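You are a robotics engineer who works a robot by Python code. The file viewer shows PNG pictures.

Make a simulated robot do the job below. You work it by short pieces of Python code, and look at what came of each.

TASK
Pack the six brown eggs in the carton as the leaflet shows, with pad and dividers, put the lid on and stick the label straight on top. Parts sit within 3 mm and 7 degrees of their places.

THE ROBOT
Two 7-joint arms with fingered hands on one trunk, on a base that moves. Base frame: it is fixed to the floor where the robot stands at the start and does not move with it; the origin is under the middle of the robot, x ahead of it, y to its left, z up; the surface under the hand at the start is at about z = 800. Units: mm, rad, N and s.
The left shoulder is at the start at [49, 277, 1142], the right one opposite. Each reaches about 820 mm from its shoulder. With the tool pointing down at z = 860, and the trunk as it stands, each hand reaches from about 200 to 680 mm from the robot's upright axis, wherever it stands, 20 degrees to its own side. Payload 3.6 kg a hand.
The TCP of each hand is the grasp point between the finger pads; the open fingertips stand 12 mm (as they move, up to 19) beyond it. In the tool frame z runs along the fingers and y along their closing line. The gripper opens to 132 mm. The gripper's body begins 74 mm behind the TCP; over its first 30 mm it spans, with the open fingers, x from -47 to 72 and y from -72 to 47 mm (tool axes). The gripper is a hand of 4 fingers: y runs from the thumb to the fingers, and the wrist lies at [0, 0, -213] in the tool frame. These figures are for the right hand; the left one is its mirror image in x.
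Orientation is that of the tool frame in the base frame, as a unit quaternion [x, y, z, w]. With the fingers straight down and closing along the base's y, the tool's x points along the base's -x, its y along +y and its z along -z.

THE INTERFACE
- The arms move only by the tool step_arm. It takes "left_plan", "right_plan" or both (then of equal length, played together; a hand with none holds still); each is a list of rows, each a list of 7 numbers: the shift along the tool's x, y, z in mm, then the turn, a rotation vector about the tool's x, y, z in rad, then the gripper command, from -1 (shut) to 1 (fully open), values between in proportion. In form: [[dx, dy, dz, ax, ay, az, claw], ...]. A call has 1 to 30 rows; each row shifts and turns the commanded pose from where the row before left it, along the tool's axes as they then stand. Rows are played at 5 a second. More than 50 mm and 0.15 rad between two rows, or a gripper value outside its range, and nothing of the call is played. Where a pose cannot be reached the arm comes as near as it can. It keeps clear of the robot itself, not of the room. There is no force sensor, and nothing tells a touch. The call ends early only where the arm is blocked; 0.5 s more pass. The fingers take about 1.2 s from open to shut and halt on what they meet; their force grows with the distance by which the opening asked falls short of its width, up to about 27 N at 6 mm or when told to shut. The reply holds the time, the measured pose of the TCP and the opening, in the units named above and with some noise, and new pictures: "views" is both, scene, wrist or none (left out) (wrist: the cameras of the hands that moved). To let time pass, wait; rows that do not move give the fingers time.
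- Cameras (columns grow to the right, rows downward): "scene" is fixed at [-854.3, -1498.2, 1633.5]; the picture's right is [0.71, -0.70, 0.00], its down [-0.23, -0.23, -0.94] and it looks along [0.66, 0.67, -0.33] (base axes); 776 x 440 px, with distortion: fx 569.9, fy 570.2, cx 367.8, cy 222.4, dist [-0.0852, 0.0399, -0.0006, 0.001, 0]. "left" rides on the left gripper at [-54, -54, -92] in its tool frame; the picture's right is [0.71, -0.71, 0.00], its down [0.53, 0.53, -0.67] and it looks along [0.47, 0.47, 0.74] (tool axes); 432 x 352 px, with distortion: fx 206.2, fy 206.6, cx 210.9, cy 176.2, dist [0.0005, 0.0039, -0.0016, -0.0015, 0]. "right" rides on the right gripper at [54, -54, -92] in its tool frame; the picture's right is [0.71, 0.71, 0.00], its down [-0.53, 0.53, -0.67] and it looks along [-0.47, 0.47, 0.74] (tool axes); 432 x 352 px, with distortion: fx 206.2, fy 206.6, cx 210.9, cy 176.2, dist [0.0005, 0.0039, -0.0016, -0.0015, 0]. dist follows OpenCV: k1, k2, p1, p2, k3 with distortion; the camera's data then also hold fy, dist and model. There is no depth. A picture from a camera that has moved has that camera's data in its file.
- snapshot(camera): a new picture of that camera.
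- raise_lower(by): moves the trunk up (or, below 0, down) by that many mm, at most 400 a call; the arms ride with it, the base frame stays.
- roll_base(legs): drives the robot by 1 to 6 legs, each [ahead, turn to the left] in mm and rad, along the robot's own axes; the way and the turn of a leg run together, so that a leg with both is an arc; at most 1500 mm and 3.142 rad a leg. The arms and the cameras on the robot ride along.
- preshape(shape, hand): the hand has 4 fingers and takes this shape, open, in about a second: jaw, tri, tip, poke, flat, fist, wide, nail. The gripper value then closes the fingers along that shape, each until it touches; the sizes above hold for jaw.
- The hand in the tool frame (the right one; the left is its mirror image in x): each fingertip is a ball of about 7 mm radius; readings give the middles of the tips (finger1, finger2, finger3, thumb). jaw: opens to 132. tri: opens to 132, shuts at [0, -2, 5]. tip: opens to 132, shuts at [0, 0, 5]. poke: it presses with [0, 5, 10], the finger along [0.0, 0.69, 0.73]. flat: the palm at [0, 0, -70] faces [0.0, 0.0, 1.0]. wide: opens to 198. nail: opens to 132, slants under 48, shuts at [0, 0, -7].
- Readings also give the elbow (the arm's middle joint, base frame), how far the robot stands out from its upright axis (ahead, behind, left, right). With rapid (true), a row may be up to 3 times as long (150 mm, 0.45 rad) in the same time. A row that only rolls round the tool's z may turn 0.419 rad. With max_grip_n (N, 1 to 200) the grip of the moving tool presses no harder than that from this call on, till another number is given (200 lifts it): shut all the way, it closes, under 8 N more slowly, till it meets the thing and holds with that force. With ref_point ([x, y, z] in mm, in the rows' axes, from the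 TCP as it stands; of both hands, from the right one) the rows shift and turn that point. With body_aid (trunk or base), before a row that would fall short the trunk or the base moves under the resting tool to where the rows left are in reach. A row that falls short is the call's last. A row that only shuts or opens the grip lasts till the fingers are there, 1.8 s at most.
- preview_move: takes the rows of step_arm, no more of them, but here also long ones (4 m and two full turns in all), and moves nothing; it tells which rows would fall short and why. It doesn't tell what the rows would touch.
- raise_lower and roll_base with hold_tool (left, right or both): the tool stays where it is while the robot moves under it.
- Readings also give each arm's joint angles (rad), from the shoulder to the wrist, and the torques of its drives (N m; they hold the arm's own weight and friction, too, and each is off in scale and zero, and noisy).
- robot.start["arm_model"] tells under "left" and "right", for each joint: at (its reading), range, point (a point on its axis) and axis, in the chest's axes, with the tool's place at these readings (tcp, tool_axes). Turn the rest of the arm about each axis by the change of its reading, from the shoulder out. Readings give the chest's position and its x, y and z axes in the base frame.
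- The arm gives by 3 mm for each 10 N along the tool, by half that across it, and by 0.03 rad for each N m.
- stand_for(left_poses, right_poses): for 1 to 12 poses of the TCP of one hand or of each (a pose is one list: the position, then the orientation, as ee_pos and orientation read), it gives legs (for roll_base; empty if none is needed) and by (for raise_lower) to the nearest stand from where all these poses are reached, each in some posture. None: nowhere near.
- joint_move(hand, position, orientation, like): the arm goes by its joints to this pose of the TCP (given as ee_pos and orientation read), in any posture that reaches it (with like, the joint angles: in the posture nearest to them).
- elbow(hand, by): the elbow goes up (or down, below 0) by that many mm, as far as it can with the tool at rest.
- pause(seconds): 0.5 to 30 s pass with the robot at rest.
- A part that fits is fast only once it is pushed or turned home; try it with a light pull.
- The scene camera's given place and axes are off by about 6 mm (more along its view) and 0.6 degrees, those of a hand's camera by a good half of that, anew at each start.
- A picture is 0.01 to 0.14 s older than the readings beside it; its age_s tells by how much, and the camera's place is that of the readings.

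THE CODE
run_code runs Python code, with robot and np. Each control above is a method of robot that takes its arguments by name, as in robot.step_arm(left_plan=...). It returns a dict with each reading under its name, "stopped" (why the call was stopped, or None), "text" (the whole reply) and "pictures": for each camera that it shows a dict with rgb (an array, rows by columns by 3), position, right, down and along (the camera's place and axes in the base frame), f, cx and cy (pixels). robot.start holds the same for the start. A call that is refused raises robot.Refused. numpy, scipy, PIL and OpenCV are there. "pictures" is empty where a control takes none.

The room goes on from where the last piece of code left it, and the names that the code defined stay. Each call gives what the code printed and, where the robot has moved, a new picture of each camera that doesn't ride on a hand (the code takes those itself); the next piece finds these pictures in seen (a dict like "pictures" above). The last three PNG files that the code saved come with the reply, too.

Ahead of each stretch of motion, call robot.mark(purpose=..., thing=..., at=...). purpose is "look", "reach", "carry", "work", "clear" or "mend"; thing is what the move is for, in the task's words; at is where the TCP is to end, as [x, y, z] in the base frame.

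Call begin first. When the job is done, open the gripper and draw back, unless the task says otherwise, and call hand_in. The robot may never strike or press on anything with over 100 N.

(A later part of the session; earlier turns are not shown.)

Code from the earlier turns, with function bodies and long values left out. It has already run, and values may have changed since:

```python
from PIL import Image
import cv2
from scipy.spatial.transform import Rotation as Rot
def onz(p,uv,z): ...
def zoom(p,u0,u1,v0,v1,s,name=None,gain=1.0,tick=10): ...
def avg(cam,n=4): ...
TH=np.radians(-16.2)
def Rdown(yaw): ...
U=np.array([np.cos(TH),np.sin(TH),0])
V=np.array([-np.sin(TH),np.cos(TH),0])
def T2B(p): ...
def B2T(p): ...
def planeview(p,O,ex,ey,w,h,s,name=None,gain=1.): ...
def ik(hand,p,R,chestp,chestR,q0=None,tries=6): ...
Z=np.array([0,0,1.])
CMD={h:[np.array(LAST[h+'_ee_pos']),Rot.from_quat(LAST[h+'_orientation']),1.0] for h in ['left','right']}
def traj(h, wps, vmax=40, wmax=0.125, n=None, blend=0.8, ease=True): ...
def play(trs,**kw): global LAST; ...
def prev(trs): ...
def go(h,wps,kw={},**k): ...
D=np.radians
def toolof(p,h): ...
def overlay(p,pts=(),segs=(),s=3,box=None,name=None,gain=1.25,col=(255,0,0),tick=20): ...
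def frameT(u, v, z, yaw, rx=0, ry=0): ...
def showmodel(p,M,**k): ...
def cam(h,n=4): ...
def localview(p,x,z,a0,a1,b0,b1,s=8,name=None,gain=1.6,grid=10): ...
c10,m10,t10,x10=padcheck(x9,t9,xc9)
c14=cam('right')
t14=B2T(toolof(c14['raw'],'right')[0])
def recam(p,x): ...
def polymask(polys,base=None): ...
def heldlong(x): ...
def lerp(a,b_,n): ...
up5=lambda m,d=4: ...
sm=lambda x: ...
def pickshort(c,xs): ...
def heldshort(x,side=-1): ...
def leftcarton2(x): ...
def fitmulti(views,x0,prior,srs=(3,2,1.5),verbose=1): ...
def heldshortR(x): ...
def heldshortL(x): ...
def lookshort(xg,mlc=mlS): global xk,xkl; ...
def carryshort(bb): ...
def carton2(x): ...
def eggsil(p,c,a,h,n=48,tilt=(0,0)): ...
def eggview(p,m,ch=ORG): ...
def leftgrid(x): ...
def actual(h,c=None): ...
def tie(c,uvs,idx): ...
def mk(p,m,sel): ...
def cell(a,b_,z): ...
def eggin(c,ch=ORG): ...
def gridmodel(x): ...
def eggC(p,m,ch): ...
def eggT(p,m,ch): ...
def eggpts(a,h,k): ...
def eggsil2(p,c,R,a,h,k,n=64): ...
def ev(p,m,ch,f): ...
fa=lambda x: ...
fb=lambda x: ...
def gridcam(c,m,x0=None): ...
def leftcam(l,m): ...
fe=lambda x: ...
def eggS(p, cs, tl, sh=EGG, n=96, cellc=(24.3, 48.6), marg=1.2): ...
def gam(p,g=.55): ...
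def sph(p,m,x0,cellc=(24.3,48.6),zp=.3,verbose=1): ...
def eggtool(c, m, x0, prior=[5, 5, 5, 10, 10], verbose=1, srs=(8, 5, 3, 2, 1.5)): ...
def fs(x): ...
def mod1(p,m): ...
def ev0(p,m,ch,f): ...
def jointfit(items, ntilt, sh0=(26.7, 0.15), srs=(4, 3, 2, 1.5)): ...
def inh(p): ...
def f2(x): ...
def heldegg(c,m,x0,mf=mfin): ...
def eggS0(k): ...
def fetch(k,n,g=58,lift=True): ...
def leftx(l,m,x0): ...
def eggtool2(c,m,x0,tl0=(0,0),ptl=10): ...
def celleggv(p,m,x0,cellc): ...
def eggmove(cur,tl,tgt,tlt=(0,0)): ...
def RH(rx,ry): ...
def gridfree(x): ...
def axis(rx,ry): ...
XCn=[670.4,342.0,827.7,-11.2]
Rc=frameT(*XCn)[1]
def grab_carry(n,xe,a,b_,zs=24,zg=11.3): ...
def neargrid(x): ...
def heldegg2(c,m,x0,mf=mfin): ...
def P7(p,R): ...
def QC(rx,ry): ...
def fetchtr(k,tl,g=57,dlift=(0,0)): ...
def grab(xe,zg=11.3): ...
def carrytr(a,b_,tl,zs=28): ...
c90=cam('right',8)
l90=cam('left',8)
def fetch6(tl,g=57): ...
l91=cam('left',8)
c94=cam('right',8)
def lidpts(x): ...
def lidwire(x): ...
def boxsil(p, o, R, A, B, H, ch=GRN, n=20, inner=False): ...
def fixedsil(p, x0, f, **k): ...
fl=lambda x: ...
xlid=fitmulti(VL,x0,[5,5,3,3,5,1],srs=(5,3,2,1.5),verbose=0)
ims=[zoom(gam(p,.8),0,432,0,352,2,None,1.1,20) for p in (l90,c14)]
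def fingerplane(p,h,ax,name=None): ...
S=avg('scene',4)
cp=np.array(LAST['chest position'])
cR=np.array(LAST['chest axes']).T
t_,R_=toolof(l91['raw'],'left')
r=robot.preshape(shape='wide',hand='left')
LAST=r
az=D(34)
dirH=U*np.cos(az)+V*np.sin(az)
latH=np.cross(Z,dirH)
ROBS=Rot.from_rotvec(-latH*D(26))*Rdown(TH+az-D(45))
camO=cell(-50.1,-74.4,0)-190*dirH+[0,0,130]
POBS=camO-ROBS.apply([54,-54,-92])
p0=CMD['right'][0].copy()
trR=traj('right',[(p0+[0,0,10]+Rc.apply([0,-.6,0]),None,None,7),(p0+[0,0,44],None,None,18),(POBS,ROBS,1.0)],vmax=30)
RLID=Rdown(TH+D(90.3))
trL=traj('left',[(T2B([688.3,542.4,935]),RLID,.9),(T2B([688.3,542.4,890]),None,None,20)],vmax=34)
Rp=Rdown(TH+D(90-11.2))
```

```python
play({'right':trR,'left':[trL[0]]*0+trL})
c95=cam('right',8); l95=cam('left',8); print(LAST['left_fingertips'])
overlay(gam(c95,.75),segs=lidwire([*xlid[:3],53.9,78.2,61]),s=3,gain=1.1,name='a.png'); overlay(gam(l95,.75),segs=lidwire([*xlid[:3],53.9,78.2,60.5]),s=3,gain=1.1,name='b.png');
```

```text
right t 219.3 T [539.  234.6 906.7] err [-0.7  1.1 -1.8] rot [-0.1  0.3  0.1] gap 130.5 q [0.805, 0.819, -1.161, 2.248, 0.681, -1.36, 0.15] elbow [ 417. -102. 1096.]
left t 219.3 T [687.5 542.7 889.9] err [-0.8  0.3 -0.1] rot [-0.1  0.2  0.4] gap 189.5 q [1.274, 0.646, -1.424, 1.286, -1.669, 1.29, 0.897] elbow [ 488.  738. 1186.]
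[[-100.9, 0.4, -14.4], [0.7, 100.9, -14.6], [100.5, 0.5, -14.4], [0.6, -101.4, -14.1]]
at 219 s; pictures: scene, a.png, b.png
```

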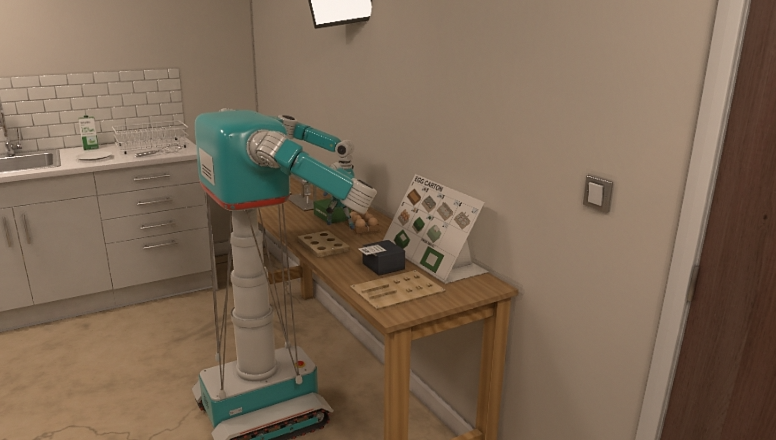

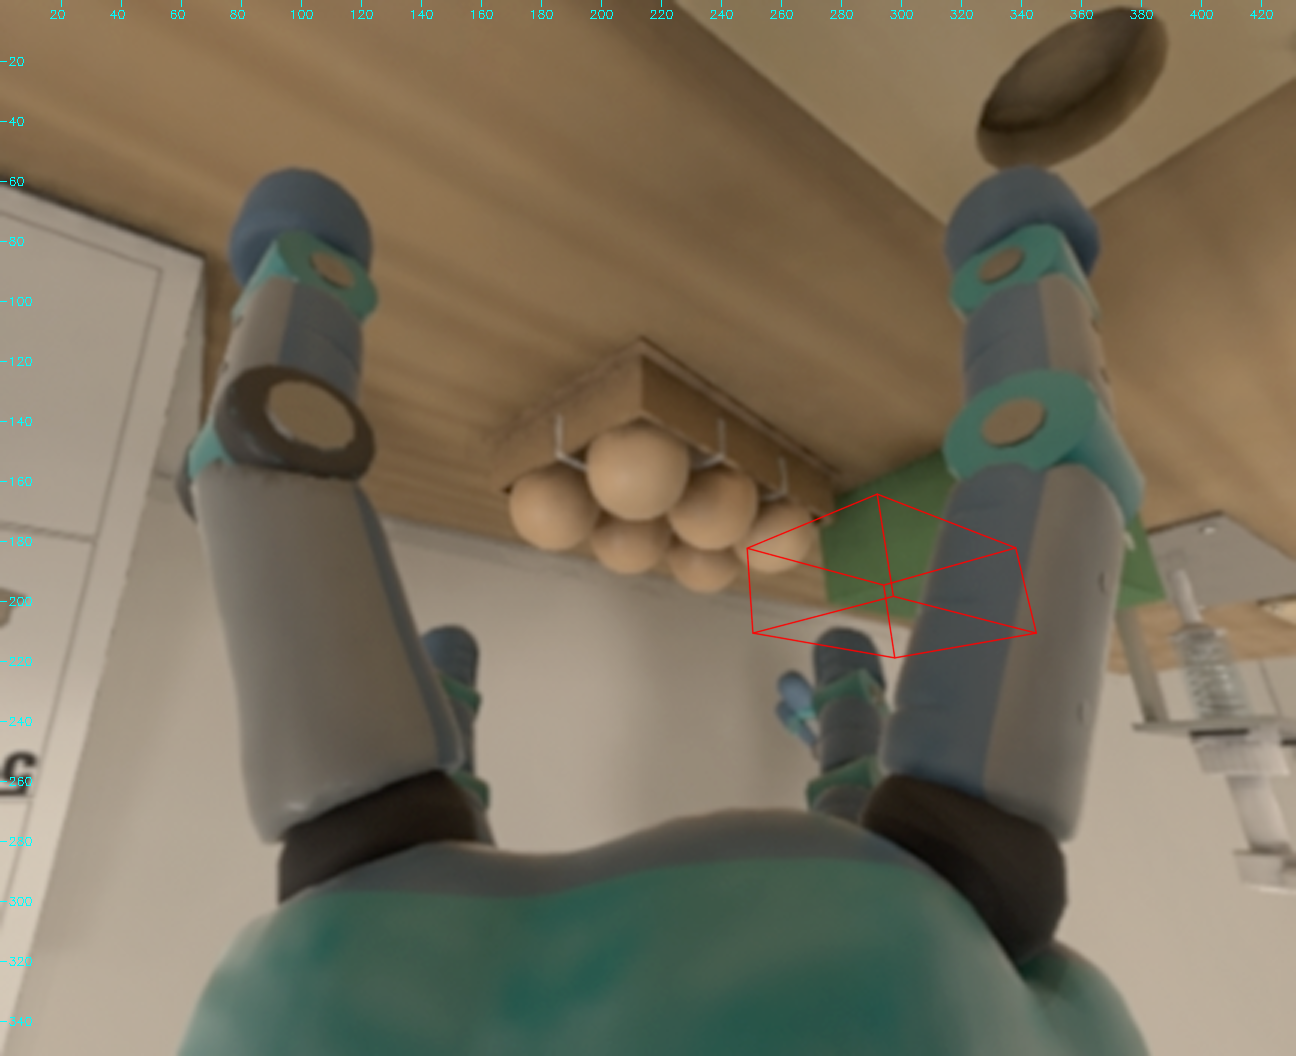

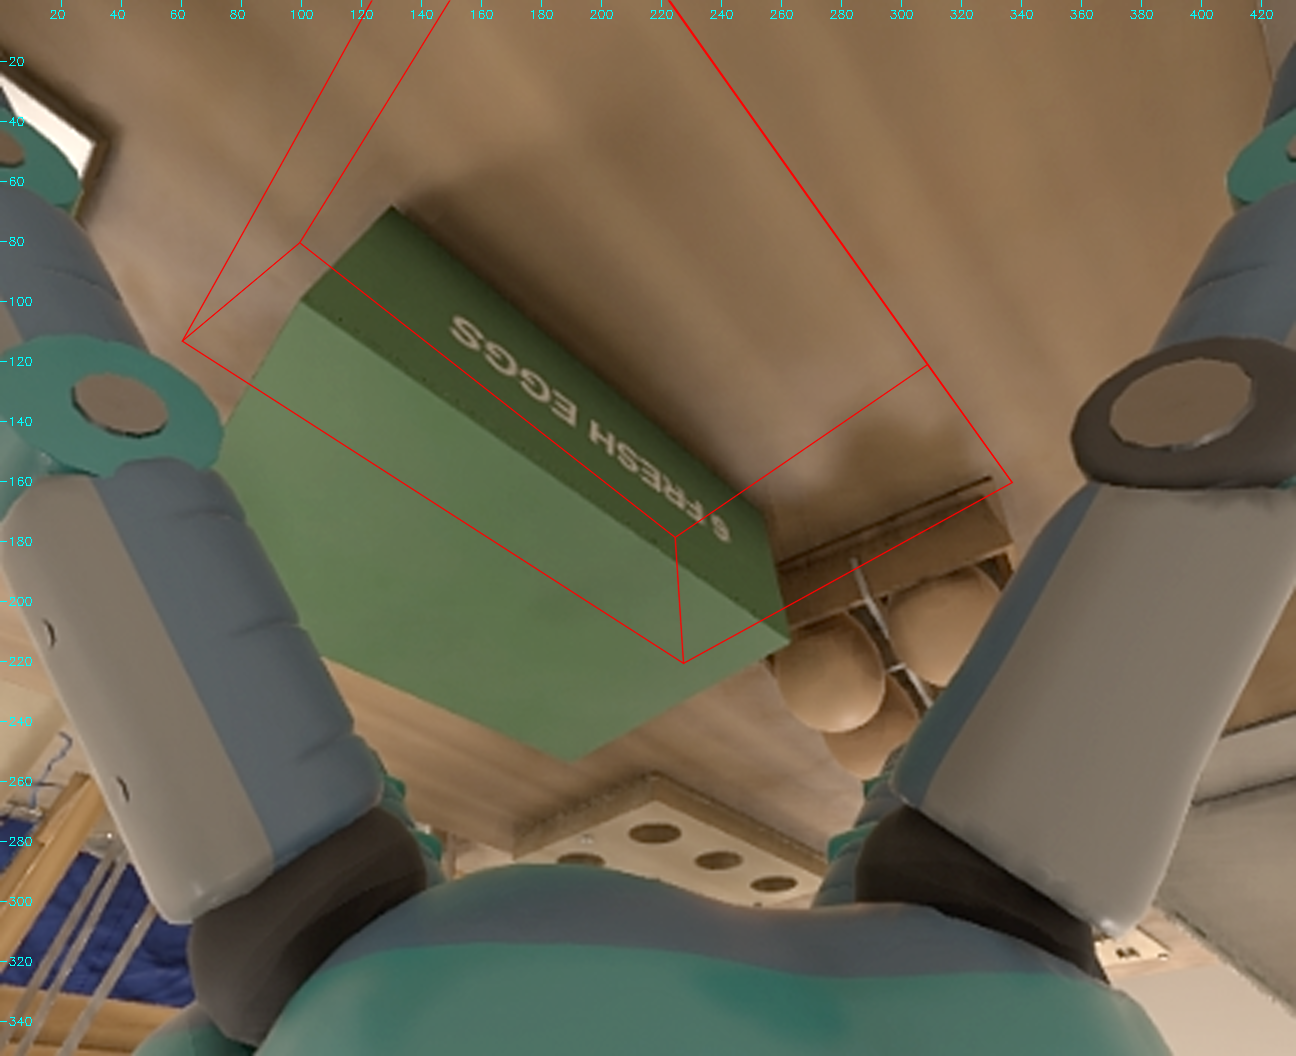

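```python
W=lidwire([*xlid[:3],53.9,78.2,60.5]); ims=[]
for nm in ['l91','c94']:
    im=overlay(gam(globals()[nm],.75),segs=W,s=2,gain=1.05); cv2.putText(im,nm,(30,50),0,.8,(255,255,0),2); ims.append(im)
Image.fromarray(np.hstack(ims)).save('a.png')
for q in ((100,99.5),(262.5,213.5),(189,253.5)): print(B2T(onz(l95,q,860.3)).round(1))
print(B2T(onz(l95,(130.5,68.5),800)).round(1))
S2_=avg('scene',4)
Image.fromarray(np.hstack([overlay(gam(p,.8),segs=W,s=8,box=(290,400,160,260),gain=1.1) for p in (S,S2_)])).save('b.png')
```

```text
[[659.8 607.3 860.3]]
[[666.1 449.1 860.3]]
[[556.9 445.1 860.3]]
[[660.8 607.2 800. ]]
at 219 s; pictures: a.png, b.png
```

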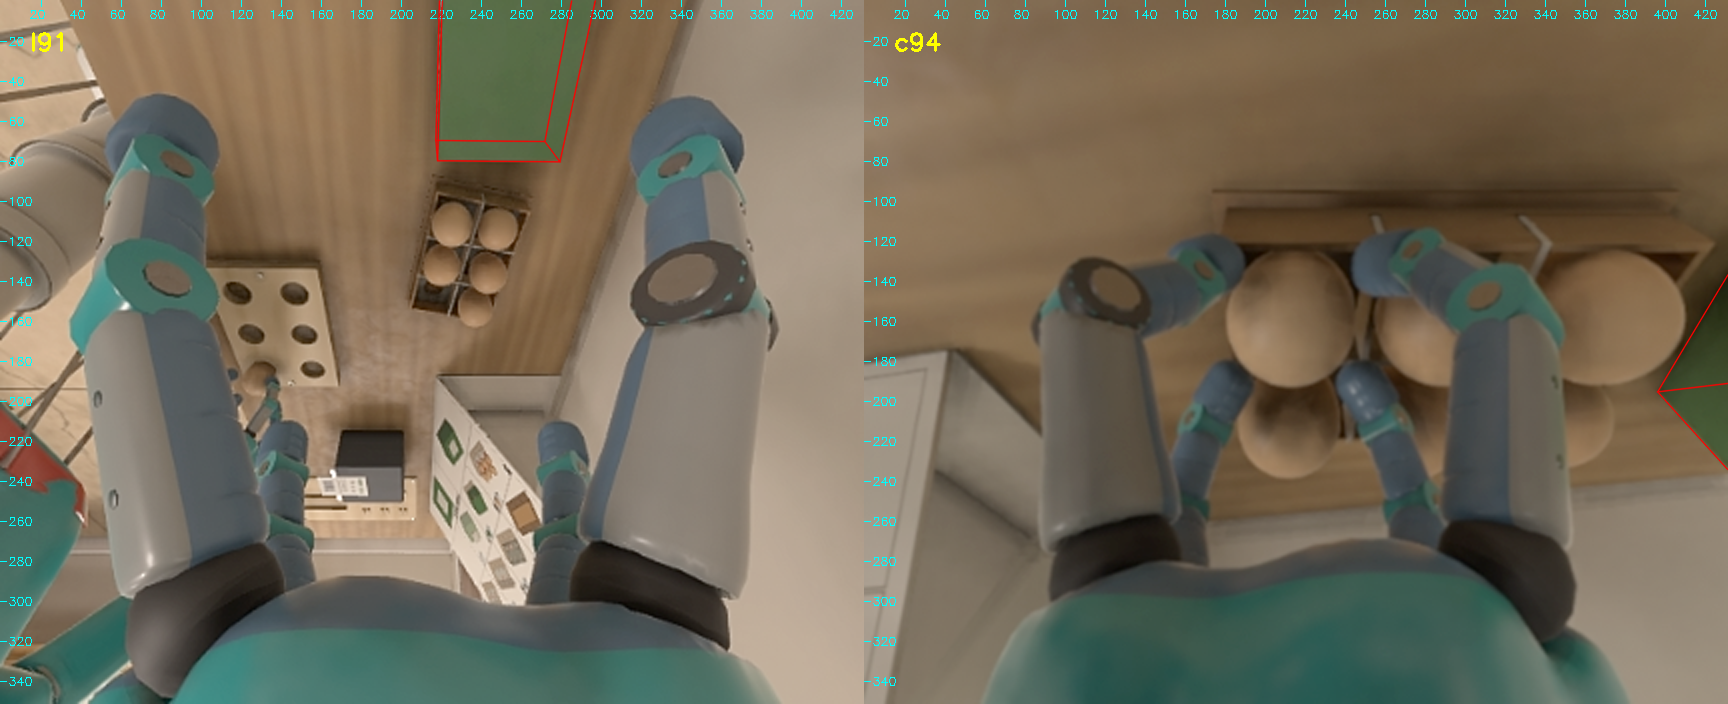

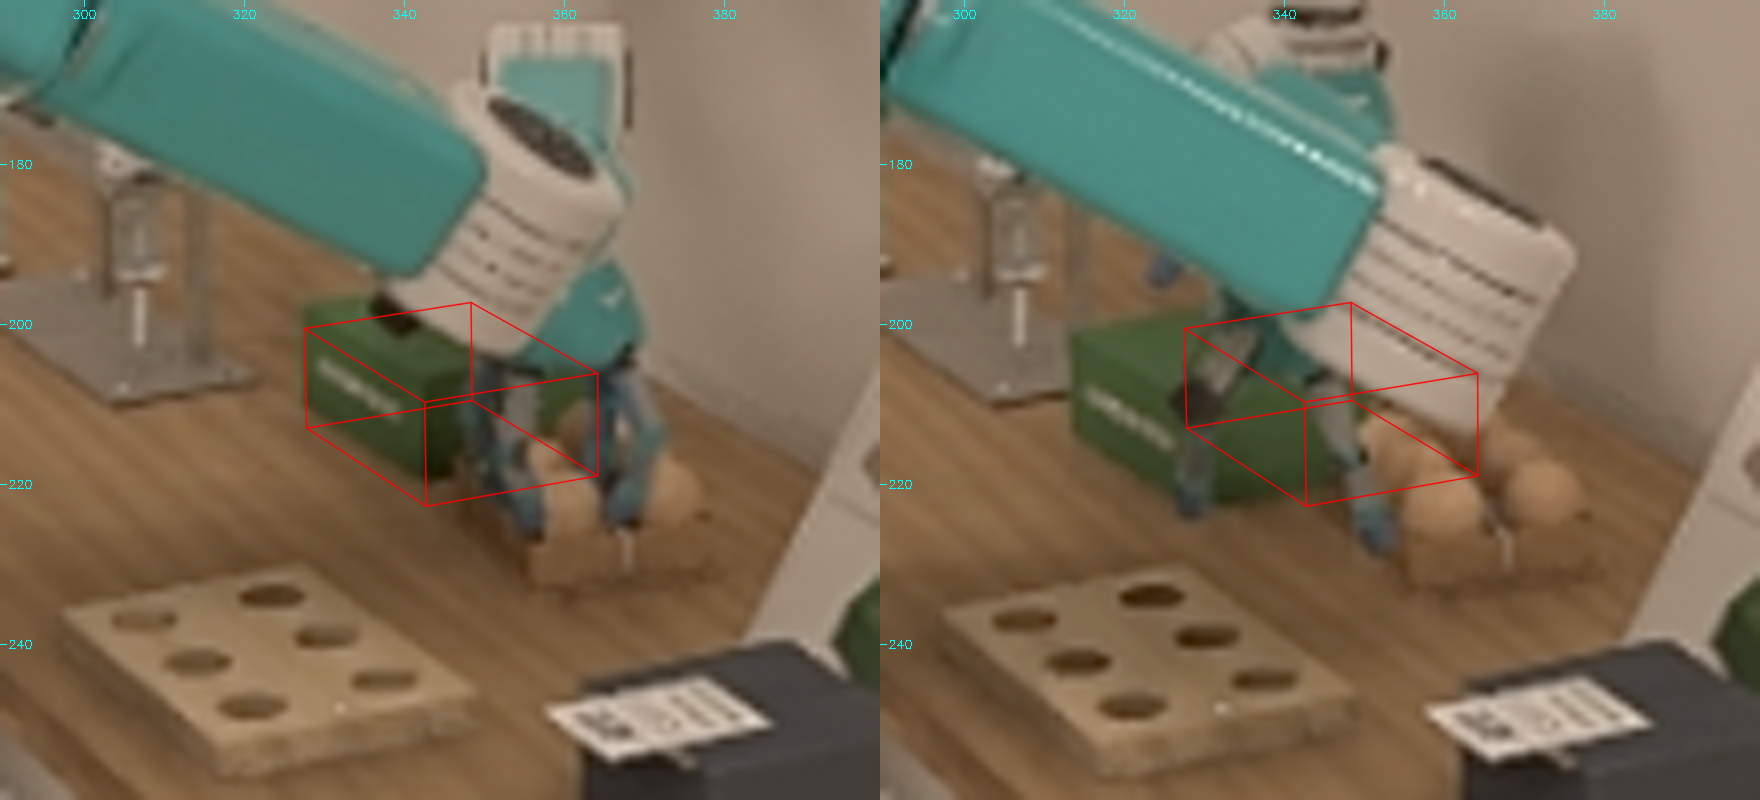

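```python
mW=polymask([[(0,0),(10,20),(38,45),(30,80),(50,112),(76,135),(76,158),(90,180),(104,210),(110,222),(130,250),(140,280),(150,290),(190,284),(260,298),(285,296),(295,258),(360,162),(355,135),(385,108),(408,60),(432,0),(432,352),(0,352)]])
mO95=polymask([[(312,60),(370,50),(385,170),(360,290),(290,290),(292,240),(268,240),(268,206),(296,206),(312,165)],[(60,50),(128,50),(128,165),(145,205),(162,205),(165,290),(60,290)],[(200,266),(300,266),(432,352),(0,352)]])
fl2=lambda x:(*frameT(x[0],x[1],x[5],x[2]),x[3],x[6],x[4])
x0=np.array([608.8,526,2.3,54,60.5,799.7,78.3])
l96=cam('left',12); c96=cam('right',12)
VL=[(l96,mW,fixedsil(l96,x0,fl2,n=40,inner=True))]
xl2=fitmulti(VL,x0,[5,5,3,3,3,.3,3],srs=(5,3,2,1.5),verbose=1); print(xl2.round(2))
showmodel(gam(l96,.7),VL[0][2](xl2),s=5,box=(60,350,50,270),name='a.png');
```

```text
fit [610.28 526.9    2.55  54.1   62.62 799.7   78.38] sd [0.25 0.13 0.04 0.12 0.15 0.3  0.15] [(40, 0.1), (13, 0.0), (26, -0.0), (40, 0.0), (40, 0.1), (40, -0.1), (40, -0.0)]
[610.28 526.9    2.55  54.1   62.62 799.7   78.38]
at 219 s; pictures: a.png
```

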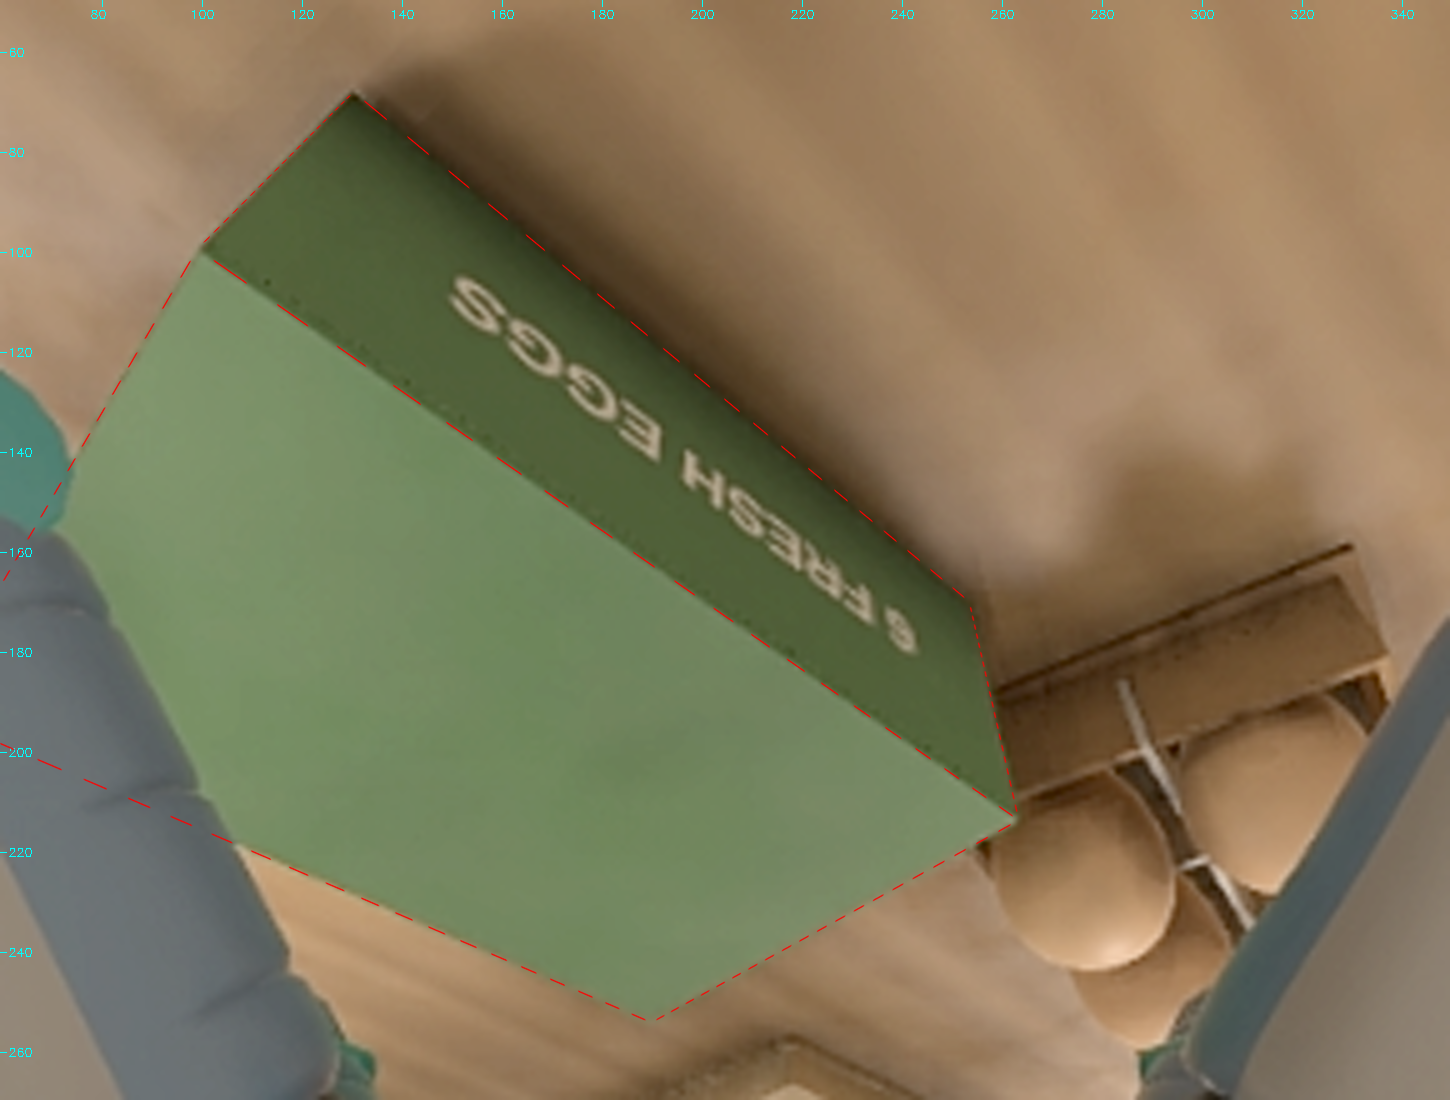

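```python
zoom(gam(c96,.7),150,290,100,205,11,'a.png',1.15,10)
o,R=frameT(*XCn); 
def cartwire(xc,fz=-24.5,FA=54.1):
    o,R=frameT(*xc); c=lambda *p:o+R.apply(p); S=[]
    for A,B,z in ((50.1,74.4,0),(50.1,74.4,fz),(FA,FA+24.3,fz),(FA,FA+24.3,-27.7)):
        S+=[(c(-A,-B,z),c(A,-B,z)),(c(-A,-B,z),c(-A,B,z))]
    S+=[(c(i*50.1,j*74.4,0),c(i*50.1,j*74.4,fz)) for i,j in ((-1,-1),(1,-1),(-1,1))]
    return S
overlay(gam(c96,.7),segs=cartwire(XCn),s=11,box=(150,290,100,205),gain=1.15,tick=10,name='b.png')
xq=[670.4,342,827.7,-11.2]; o,R=frameT(*xq)
localview(l96,xq+[0,0],-24.5,-30,70,40,110,s=10,name='c.png',gain=1.7);
```

```text
at 219 s; pictures: a.png, b.png, c.png
```

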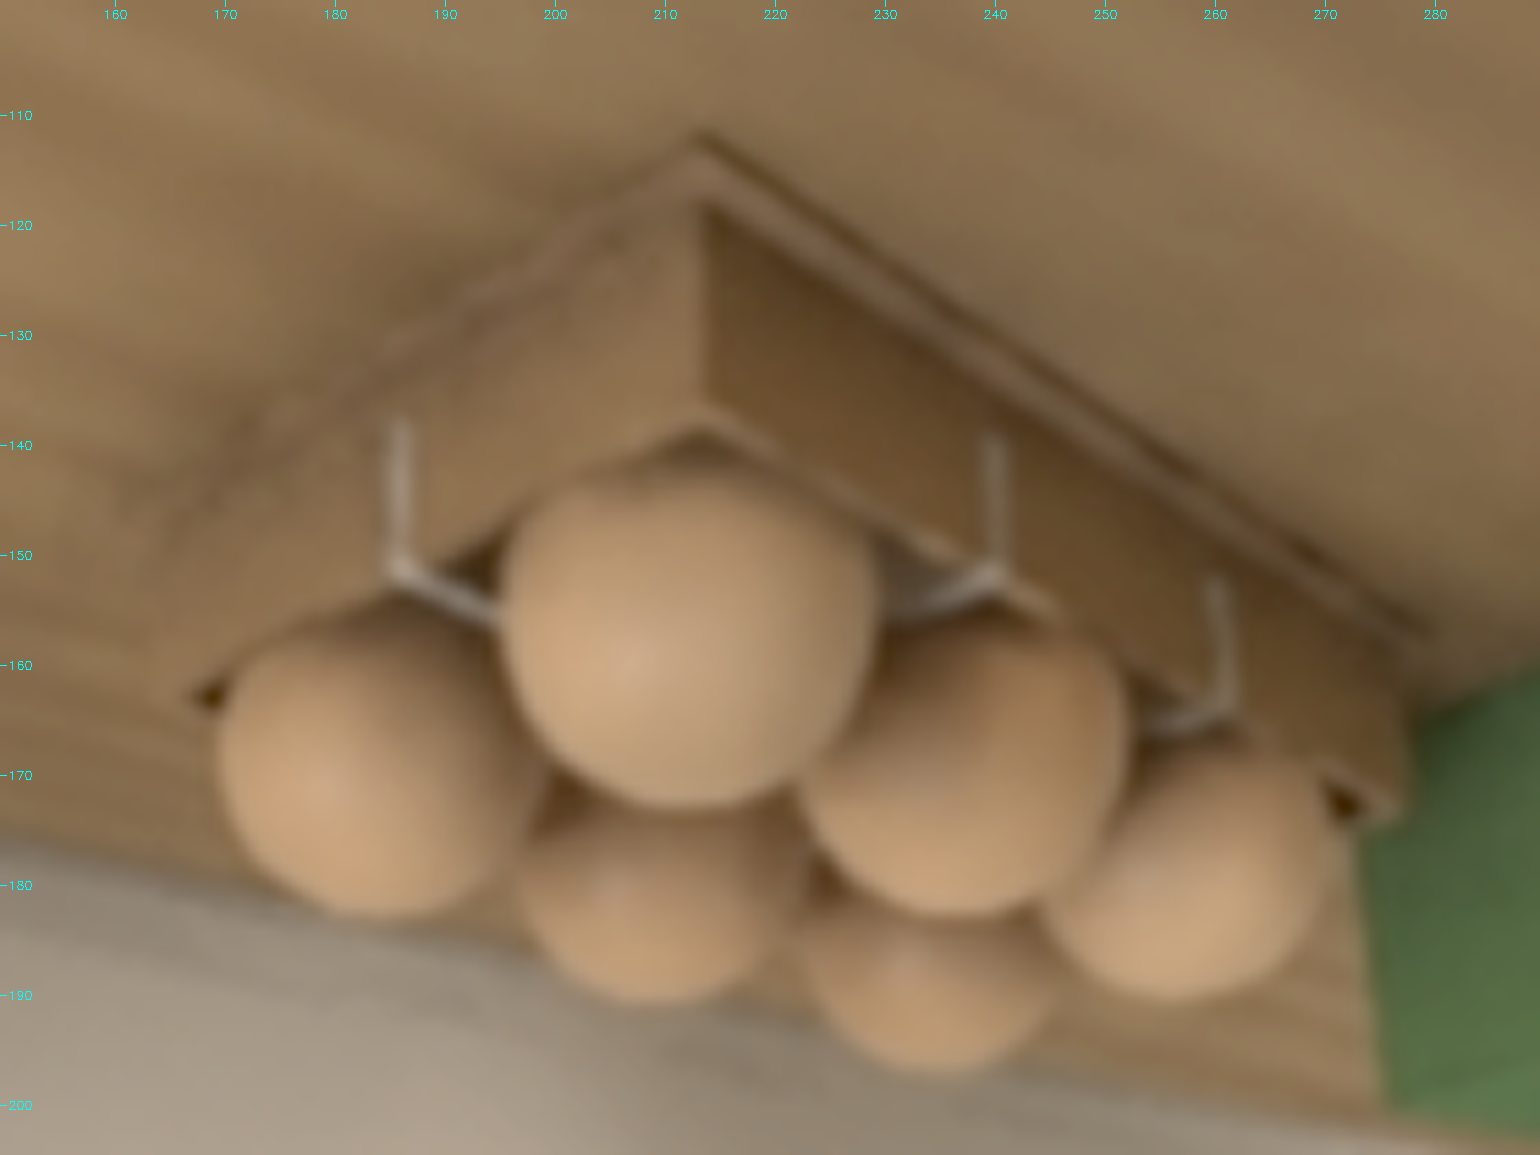

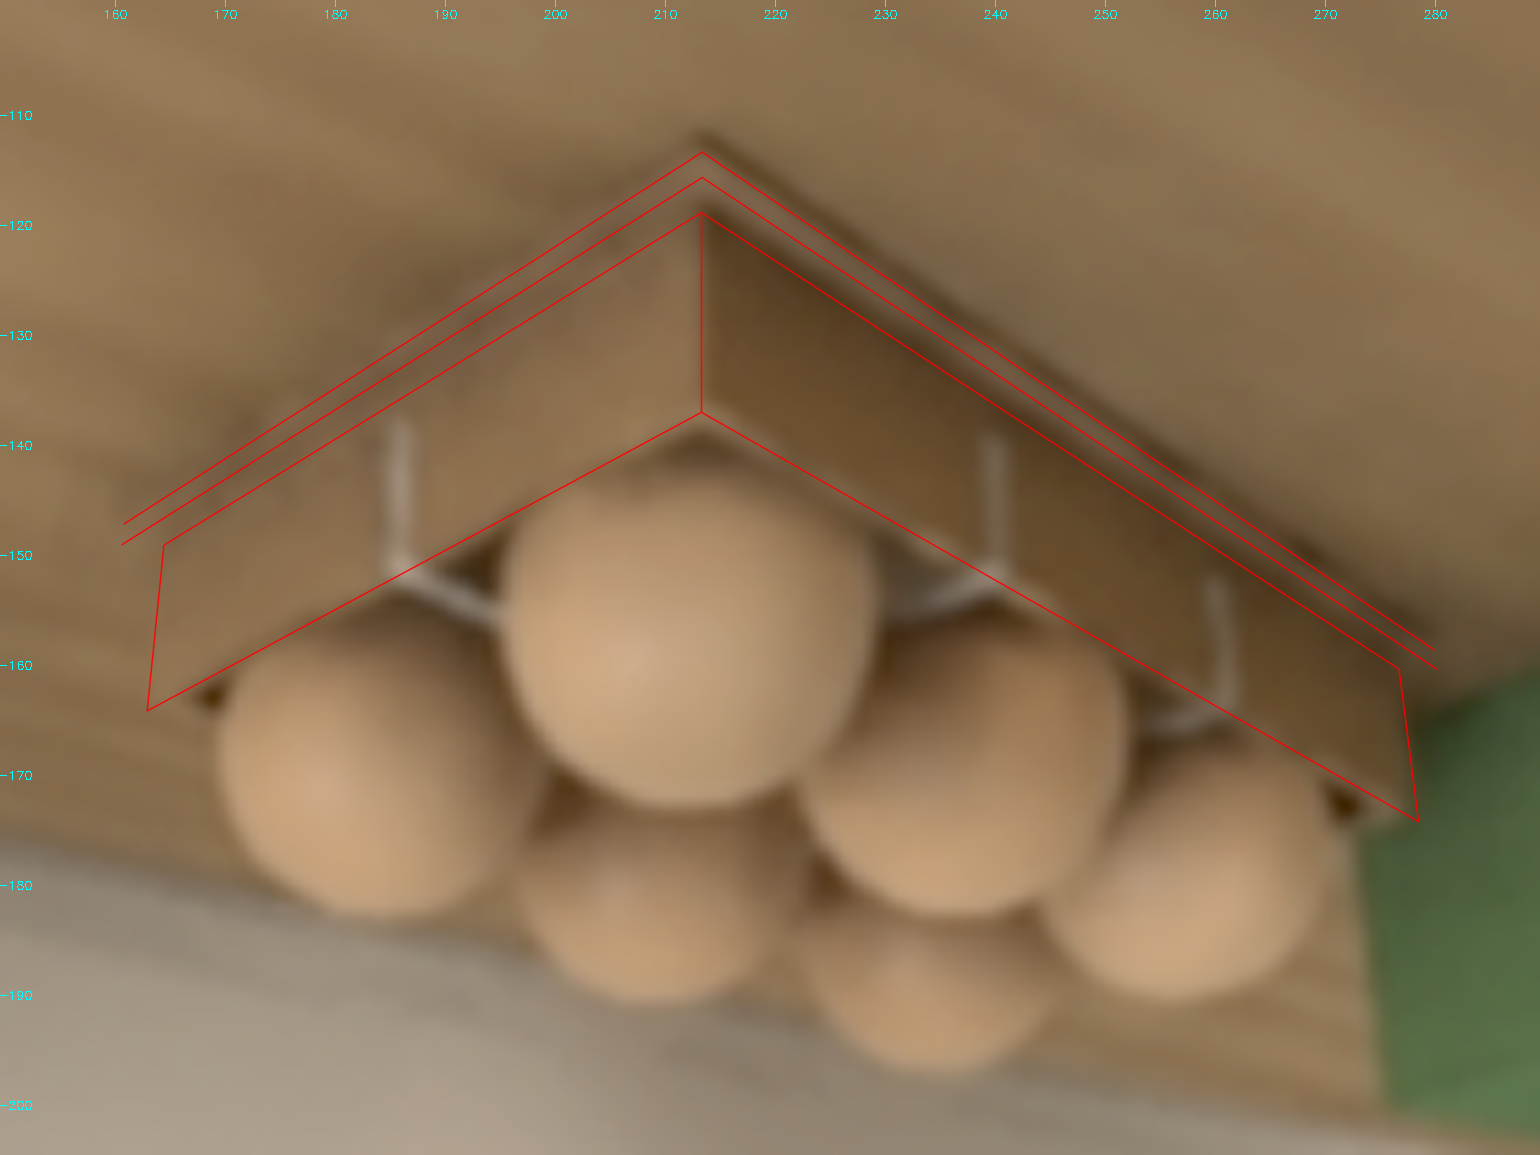

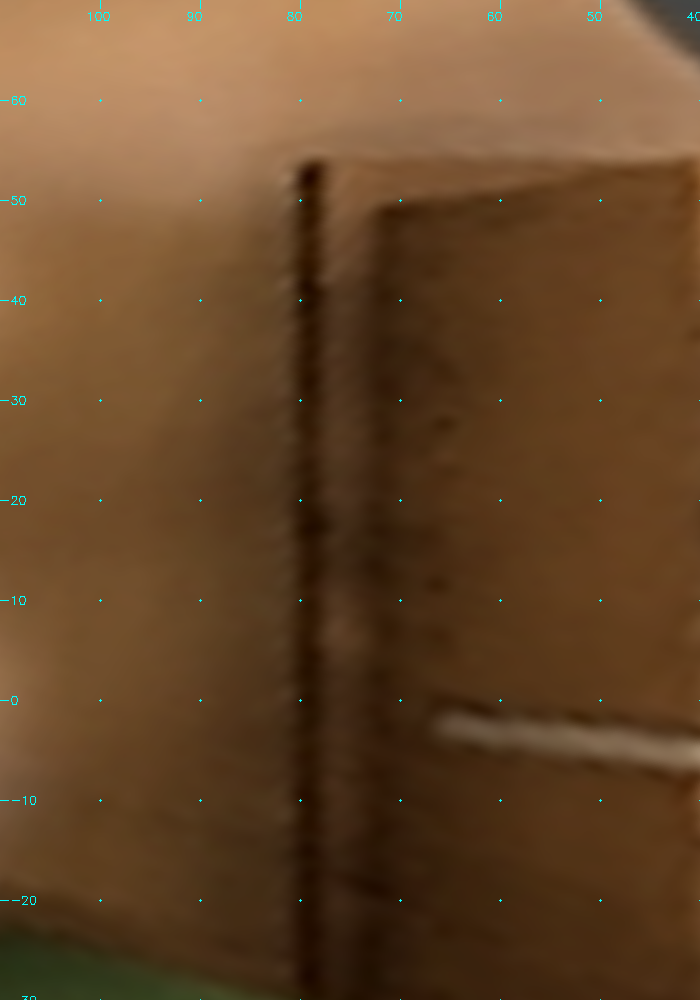

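```python
robot.mark(purpose='reach',thing='lid',at=[float(x) for x in T2B([610.3,526.9,849])])
CMD['left'][0]=actual('left',l96); CMD['left'][1]=Rot.from_rotvec(T2B(np.radians([-.1,.15,.3])))*CMD['left'][1]
RLID=Rdown(TH+D(92.55))
go('left',[(T2B([612,527.2,882]),RLID,.9),(T2B([610.3,526.9,851]),None,.85,12)],vmax=25)
l97=cam('left',8); c97=cam('right',6); print(LAST['left_fingertips'])
x0=np.r_[xl2[:3],54.1,62,799.8,78.4]
showmodel(gam(l97,.7),fixedsil(l97,x0,fl2,n=30,inner=True)(x0),s=3,name='a.png',gain=1.1);
```

```text
left t 221.4 T [610.  525.8 855.1] err [-0.3 -1.1  4.1] rot [ 0.2 -0.1 -0.3] gap 159.5 q [1.192, 0.705, -1.48, 1.604, -1.813, 1.239, 1.199] elbow [ 477.  762. 1168.]
[[-86.9, -0.7, -2.6], [0.5, 70.2, 7.2], [84.4, -0.6, -1.7], [-0.4, -81.6, 0.1]]
at 222 s; pictures: scene, a.png
```

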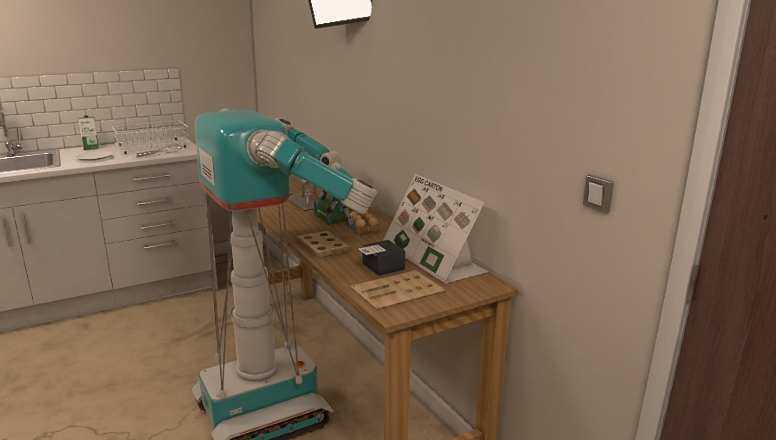

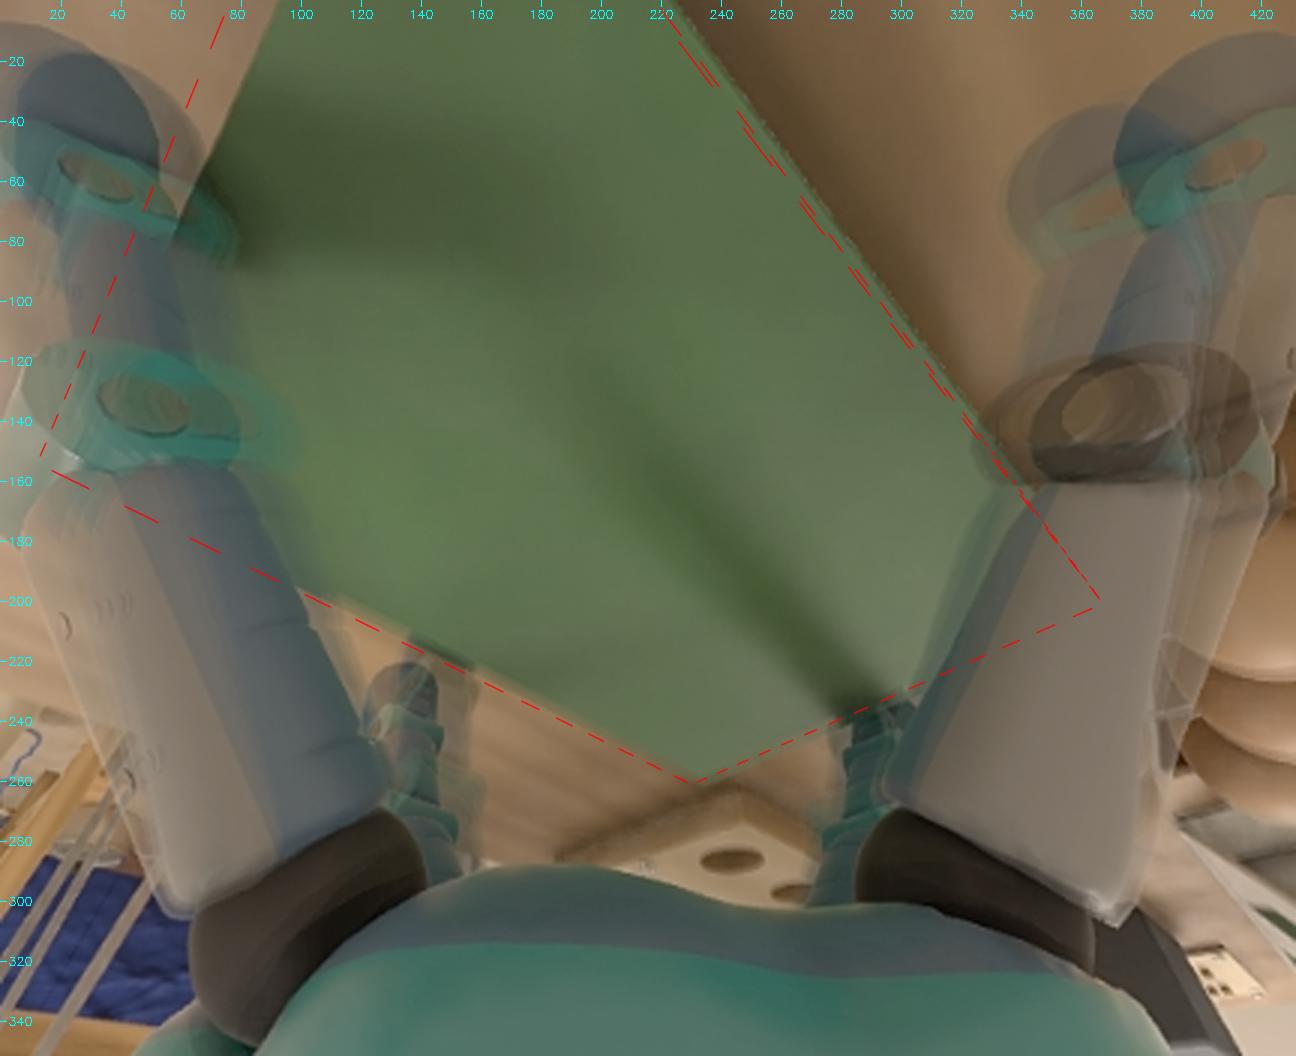

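```python
l98=cam('left',6); c98=cam('right',4)
print({k:v for k,v in l98['raw'].items() if k!='rgb'} if isinstance(l98['raw'],dict) else type(l98['raw']))
zoom(l98,0,432,0,352,2.5,'a.png')
zoom(c98,0,432,0,352,2.5,'b.png')
import inspect
```

```text
{'position': array([799. , 374.4, 943.1]), 'right': array([ 0.5143, -0.8576, -0.0018]), 'down': array([-0.6359, -0.3828,  0.6701]), 'along': array([-0.5753, -0.3436, -0.7423]), 'f': 206.2, 'cx': 210.9, 'cy': 176.2, 'fy': 206.6, 'dist': array([ 0.0005,  0.0039, -0.0016, -0.0015,  0.    ]), 'model': 'radial', 'age_s': 0.046}
at 222 s; pictures: a.png, b.png
```

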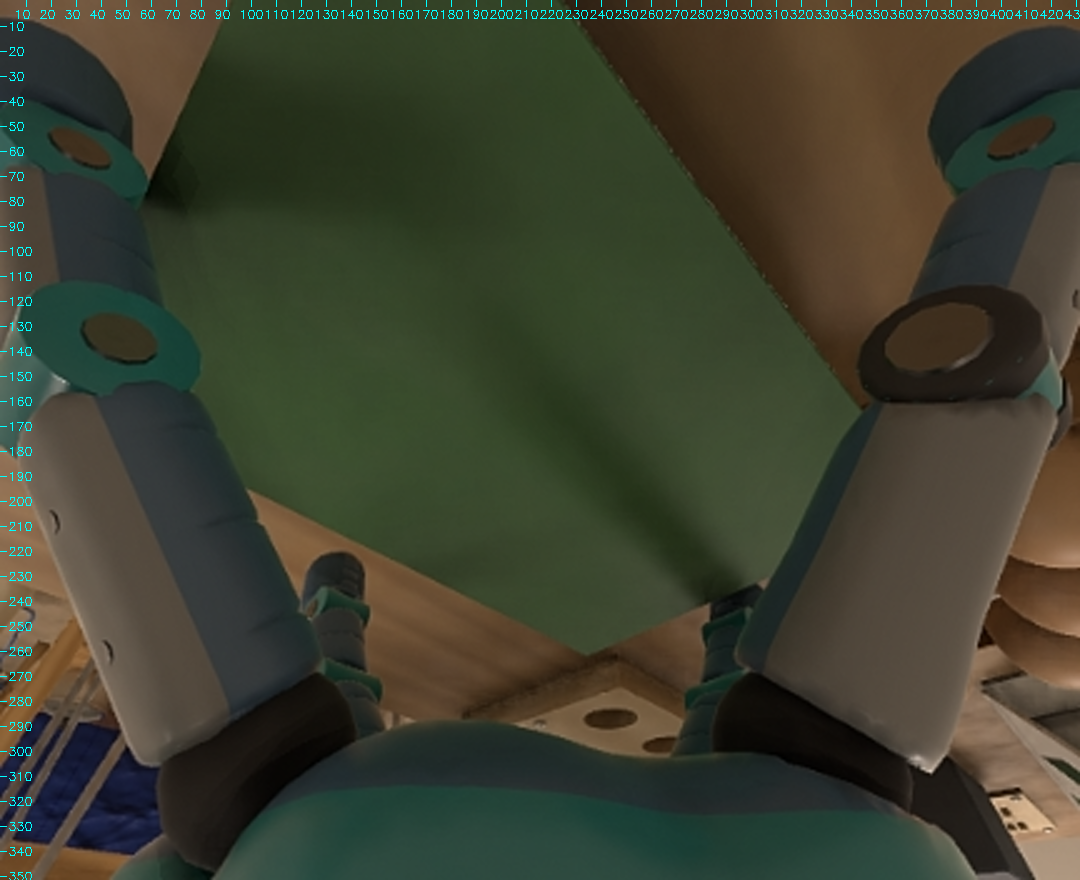

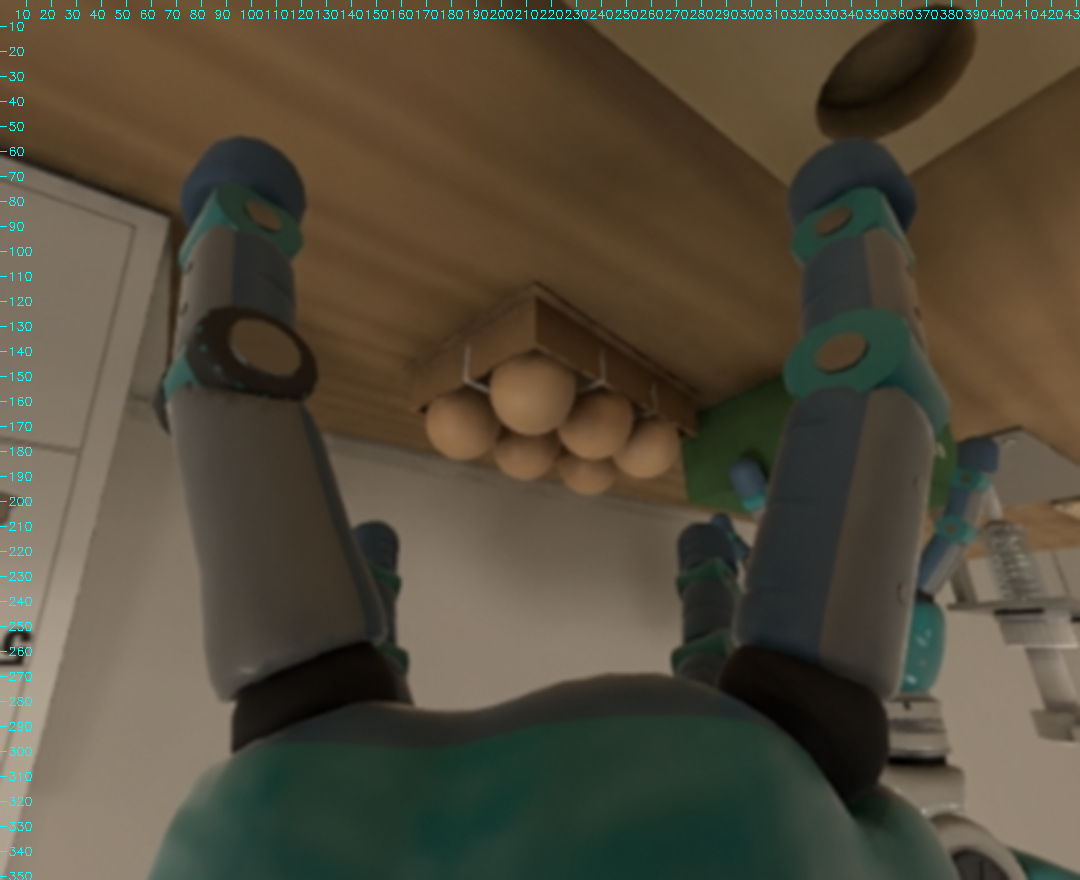

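```python
print(xl2)
print(LAST['text'])
xw=[610.3,526.9,2.55,54.1,78.4,62]
overlay(l98,segs=lidwire(xw),s=2.5,name='a.png',gain=1.6)
overlay(c98,segs=lidwire(xw)+cartwire(XCn),s=5,box=(150,400,100,260),name='b.png',gain=1.6)
print(actual('left',l98))
```

```text
[610.28030176 526.8962709    2.54657059  54.09758141  62.62136635 799.70298382  78.37654545]
t: 221.4
left_ee_pos: [732.5, 334.7, 855.1]
left_orientation: [-0.616, 0.788, 0.0, 0.002]
left_finger_gap: 159.5
left_shape: wide
left_fingertips: [[-86.9, -0.7, -2.6], [0.5, 70.2, 7.2], [84.4, -0.6, -1.7], [-0.4, -81.6, 0.1]]
left_joint angles: [1.192, 0.705, -1.48, 1.604, -1.813, 1.239, 1.199]
left_joint torques: [11.23, 2.81, 3.91, -0.46, 0.31, -0.16, -0.16]
left_elbow: [670.7, 599.1, 1167.9]
right_ee_pos: [583.5, 75.2, 906.4]
right_orientation: [0.23, 0.947, 0.117, 0.19]
right_finger_gap: 132.0
right_shape: jaw
right_fingertips: [[72.7, -0.3, 4.8], [0.5, 73.0, 5.0], [-73.0, 0.1, 4.7], [0.4, -73.0, 5.2]]
right_joint angles: [0.805, 0.817, -1.161, 2.246, 0.681, -1.36, 0.152]
right_joint torques: [8.19, 4.29, 3.99, 2.64, -0.36, 0.12, 0.08]
right_elbow: [371.3, -212.5, 1098.1]
left joints allow a turn about the tool's z of: [4.189, -2.443]
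trunk travel left (down, up): [-510.0, 166.0]
robot x, y, heading: [258.4, 293.3, -0.273]
stands out: [539.0, 258.0, 473.0, 526.0]
chest position: [257.3, 295.4, 1233.5]
chest axes: [[0.9634, -0.2678, -0.0085], [0.2678, 0.9635, 0.0002], [0.0081, -0.0025, 1.0]]
[732.86847035 334.92290905 853.19158782]
at 222 s; pictures: a.png, b.png
```

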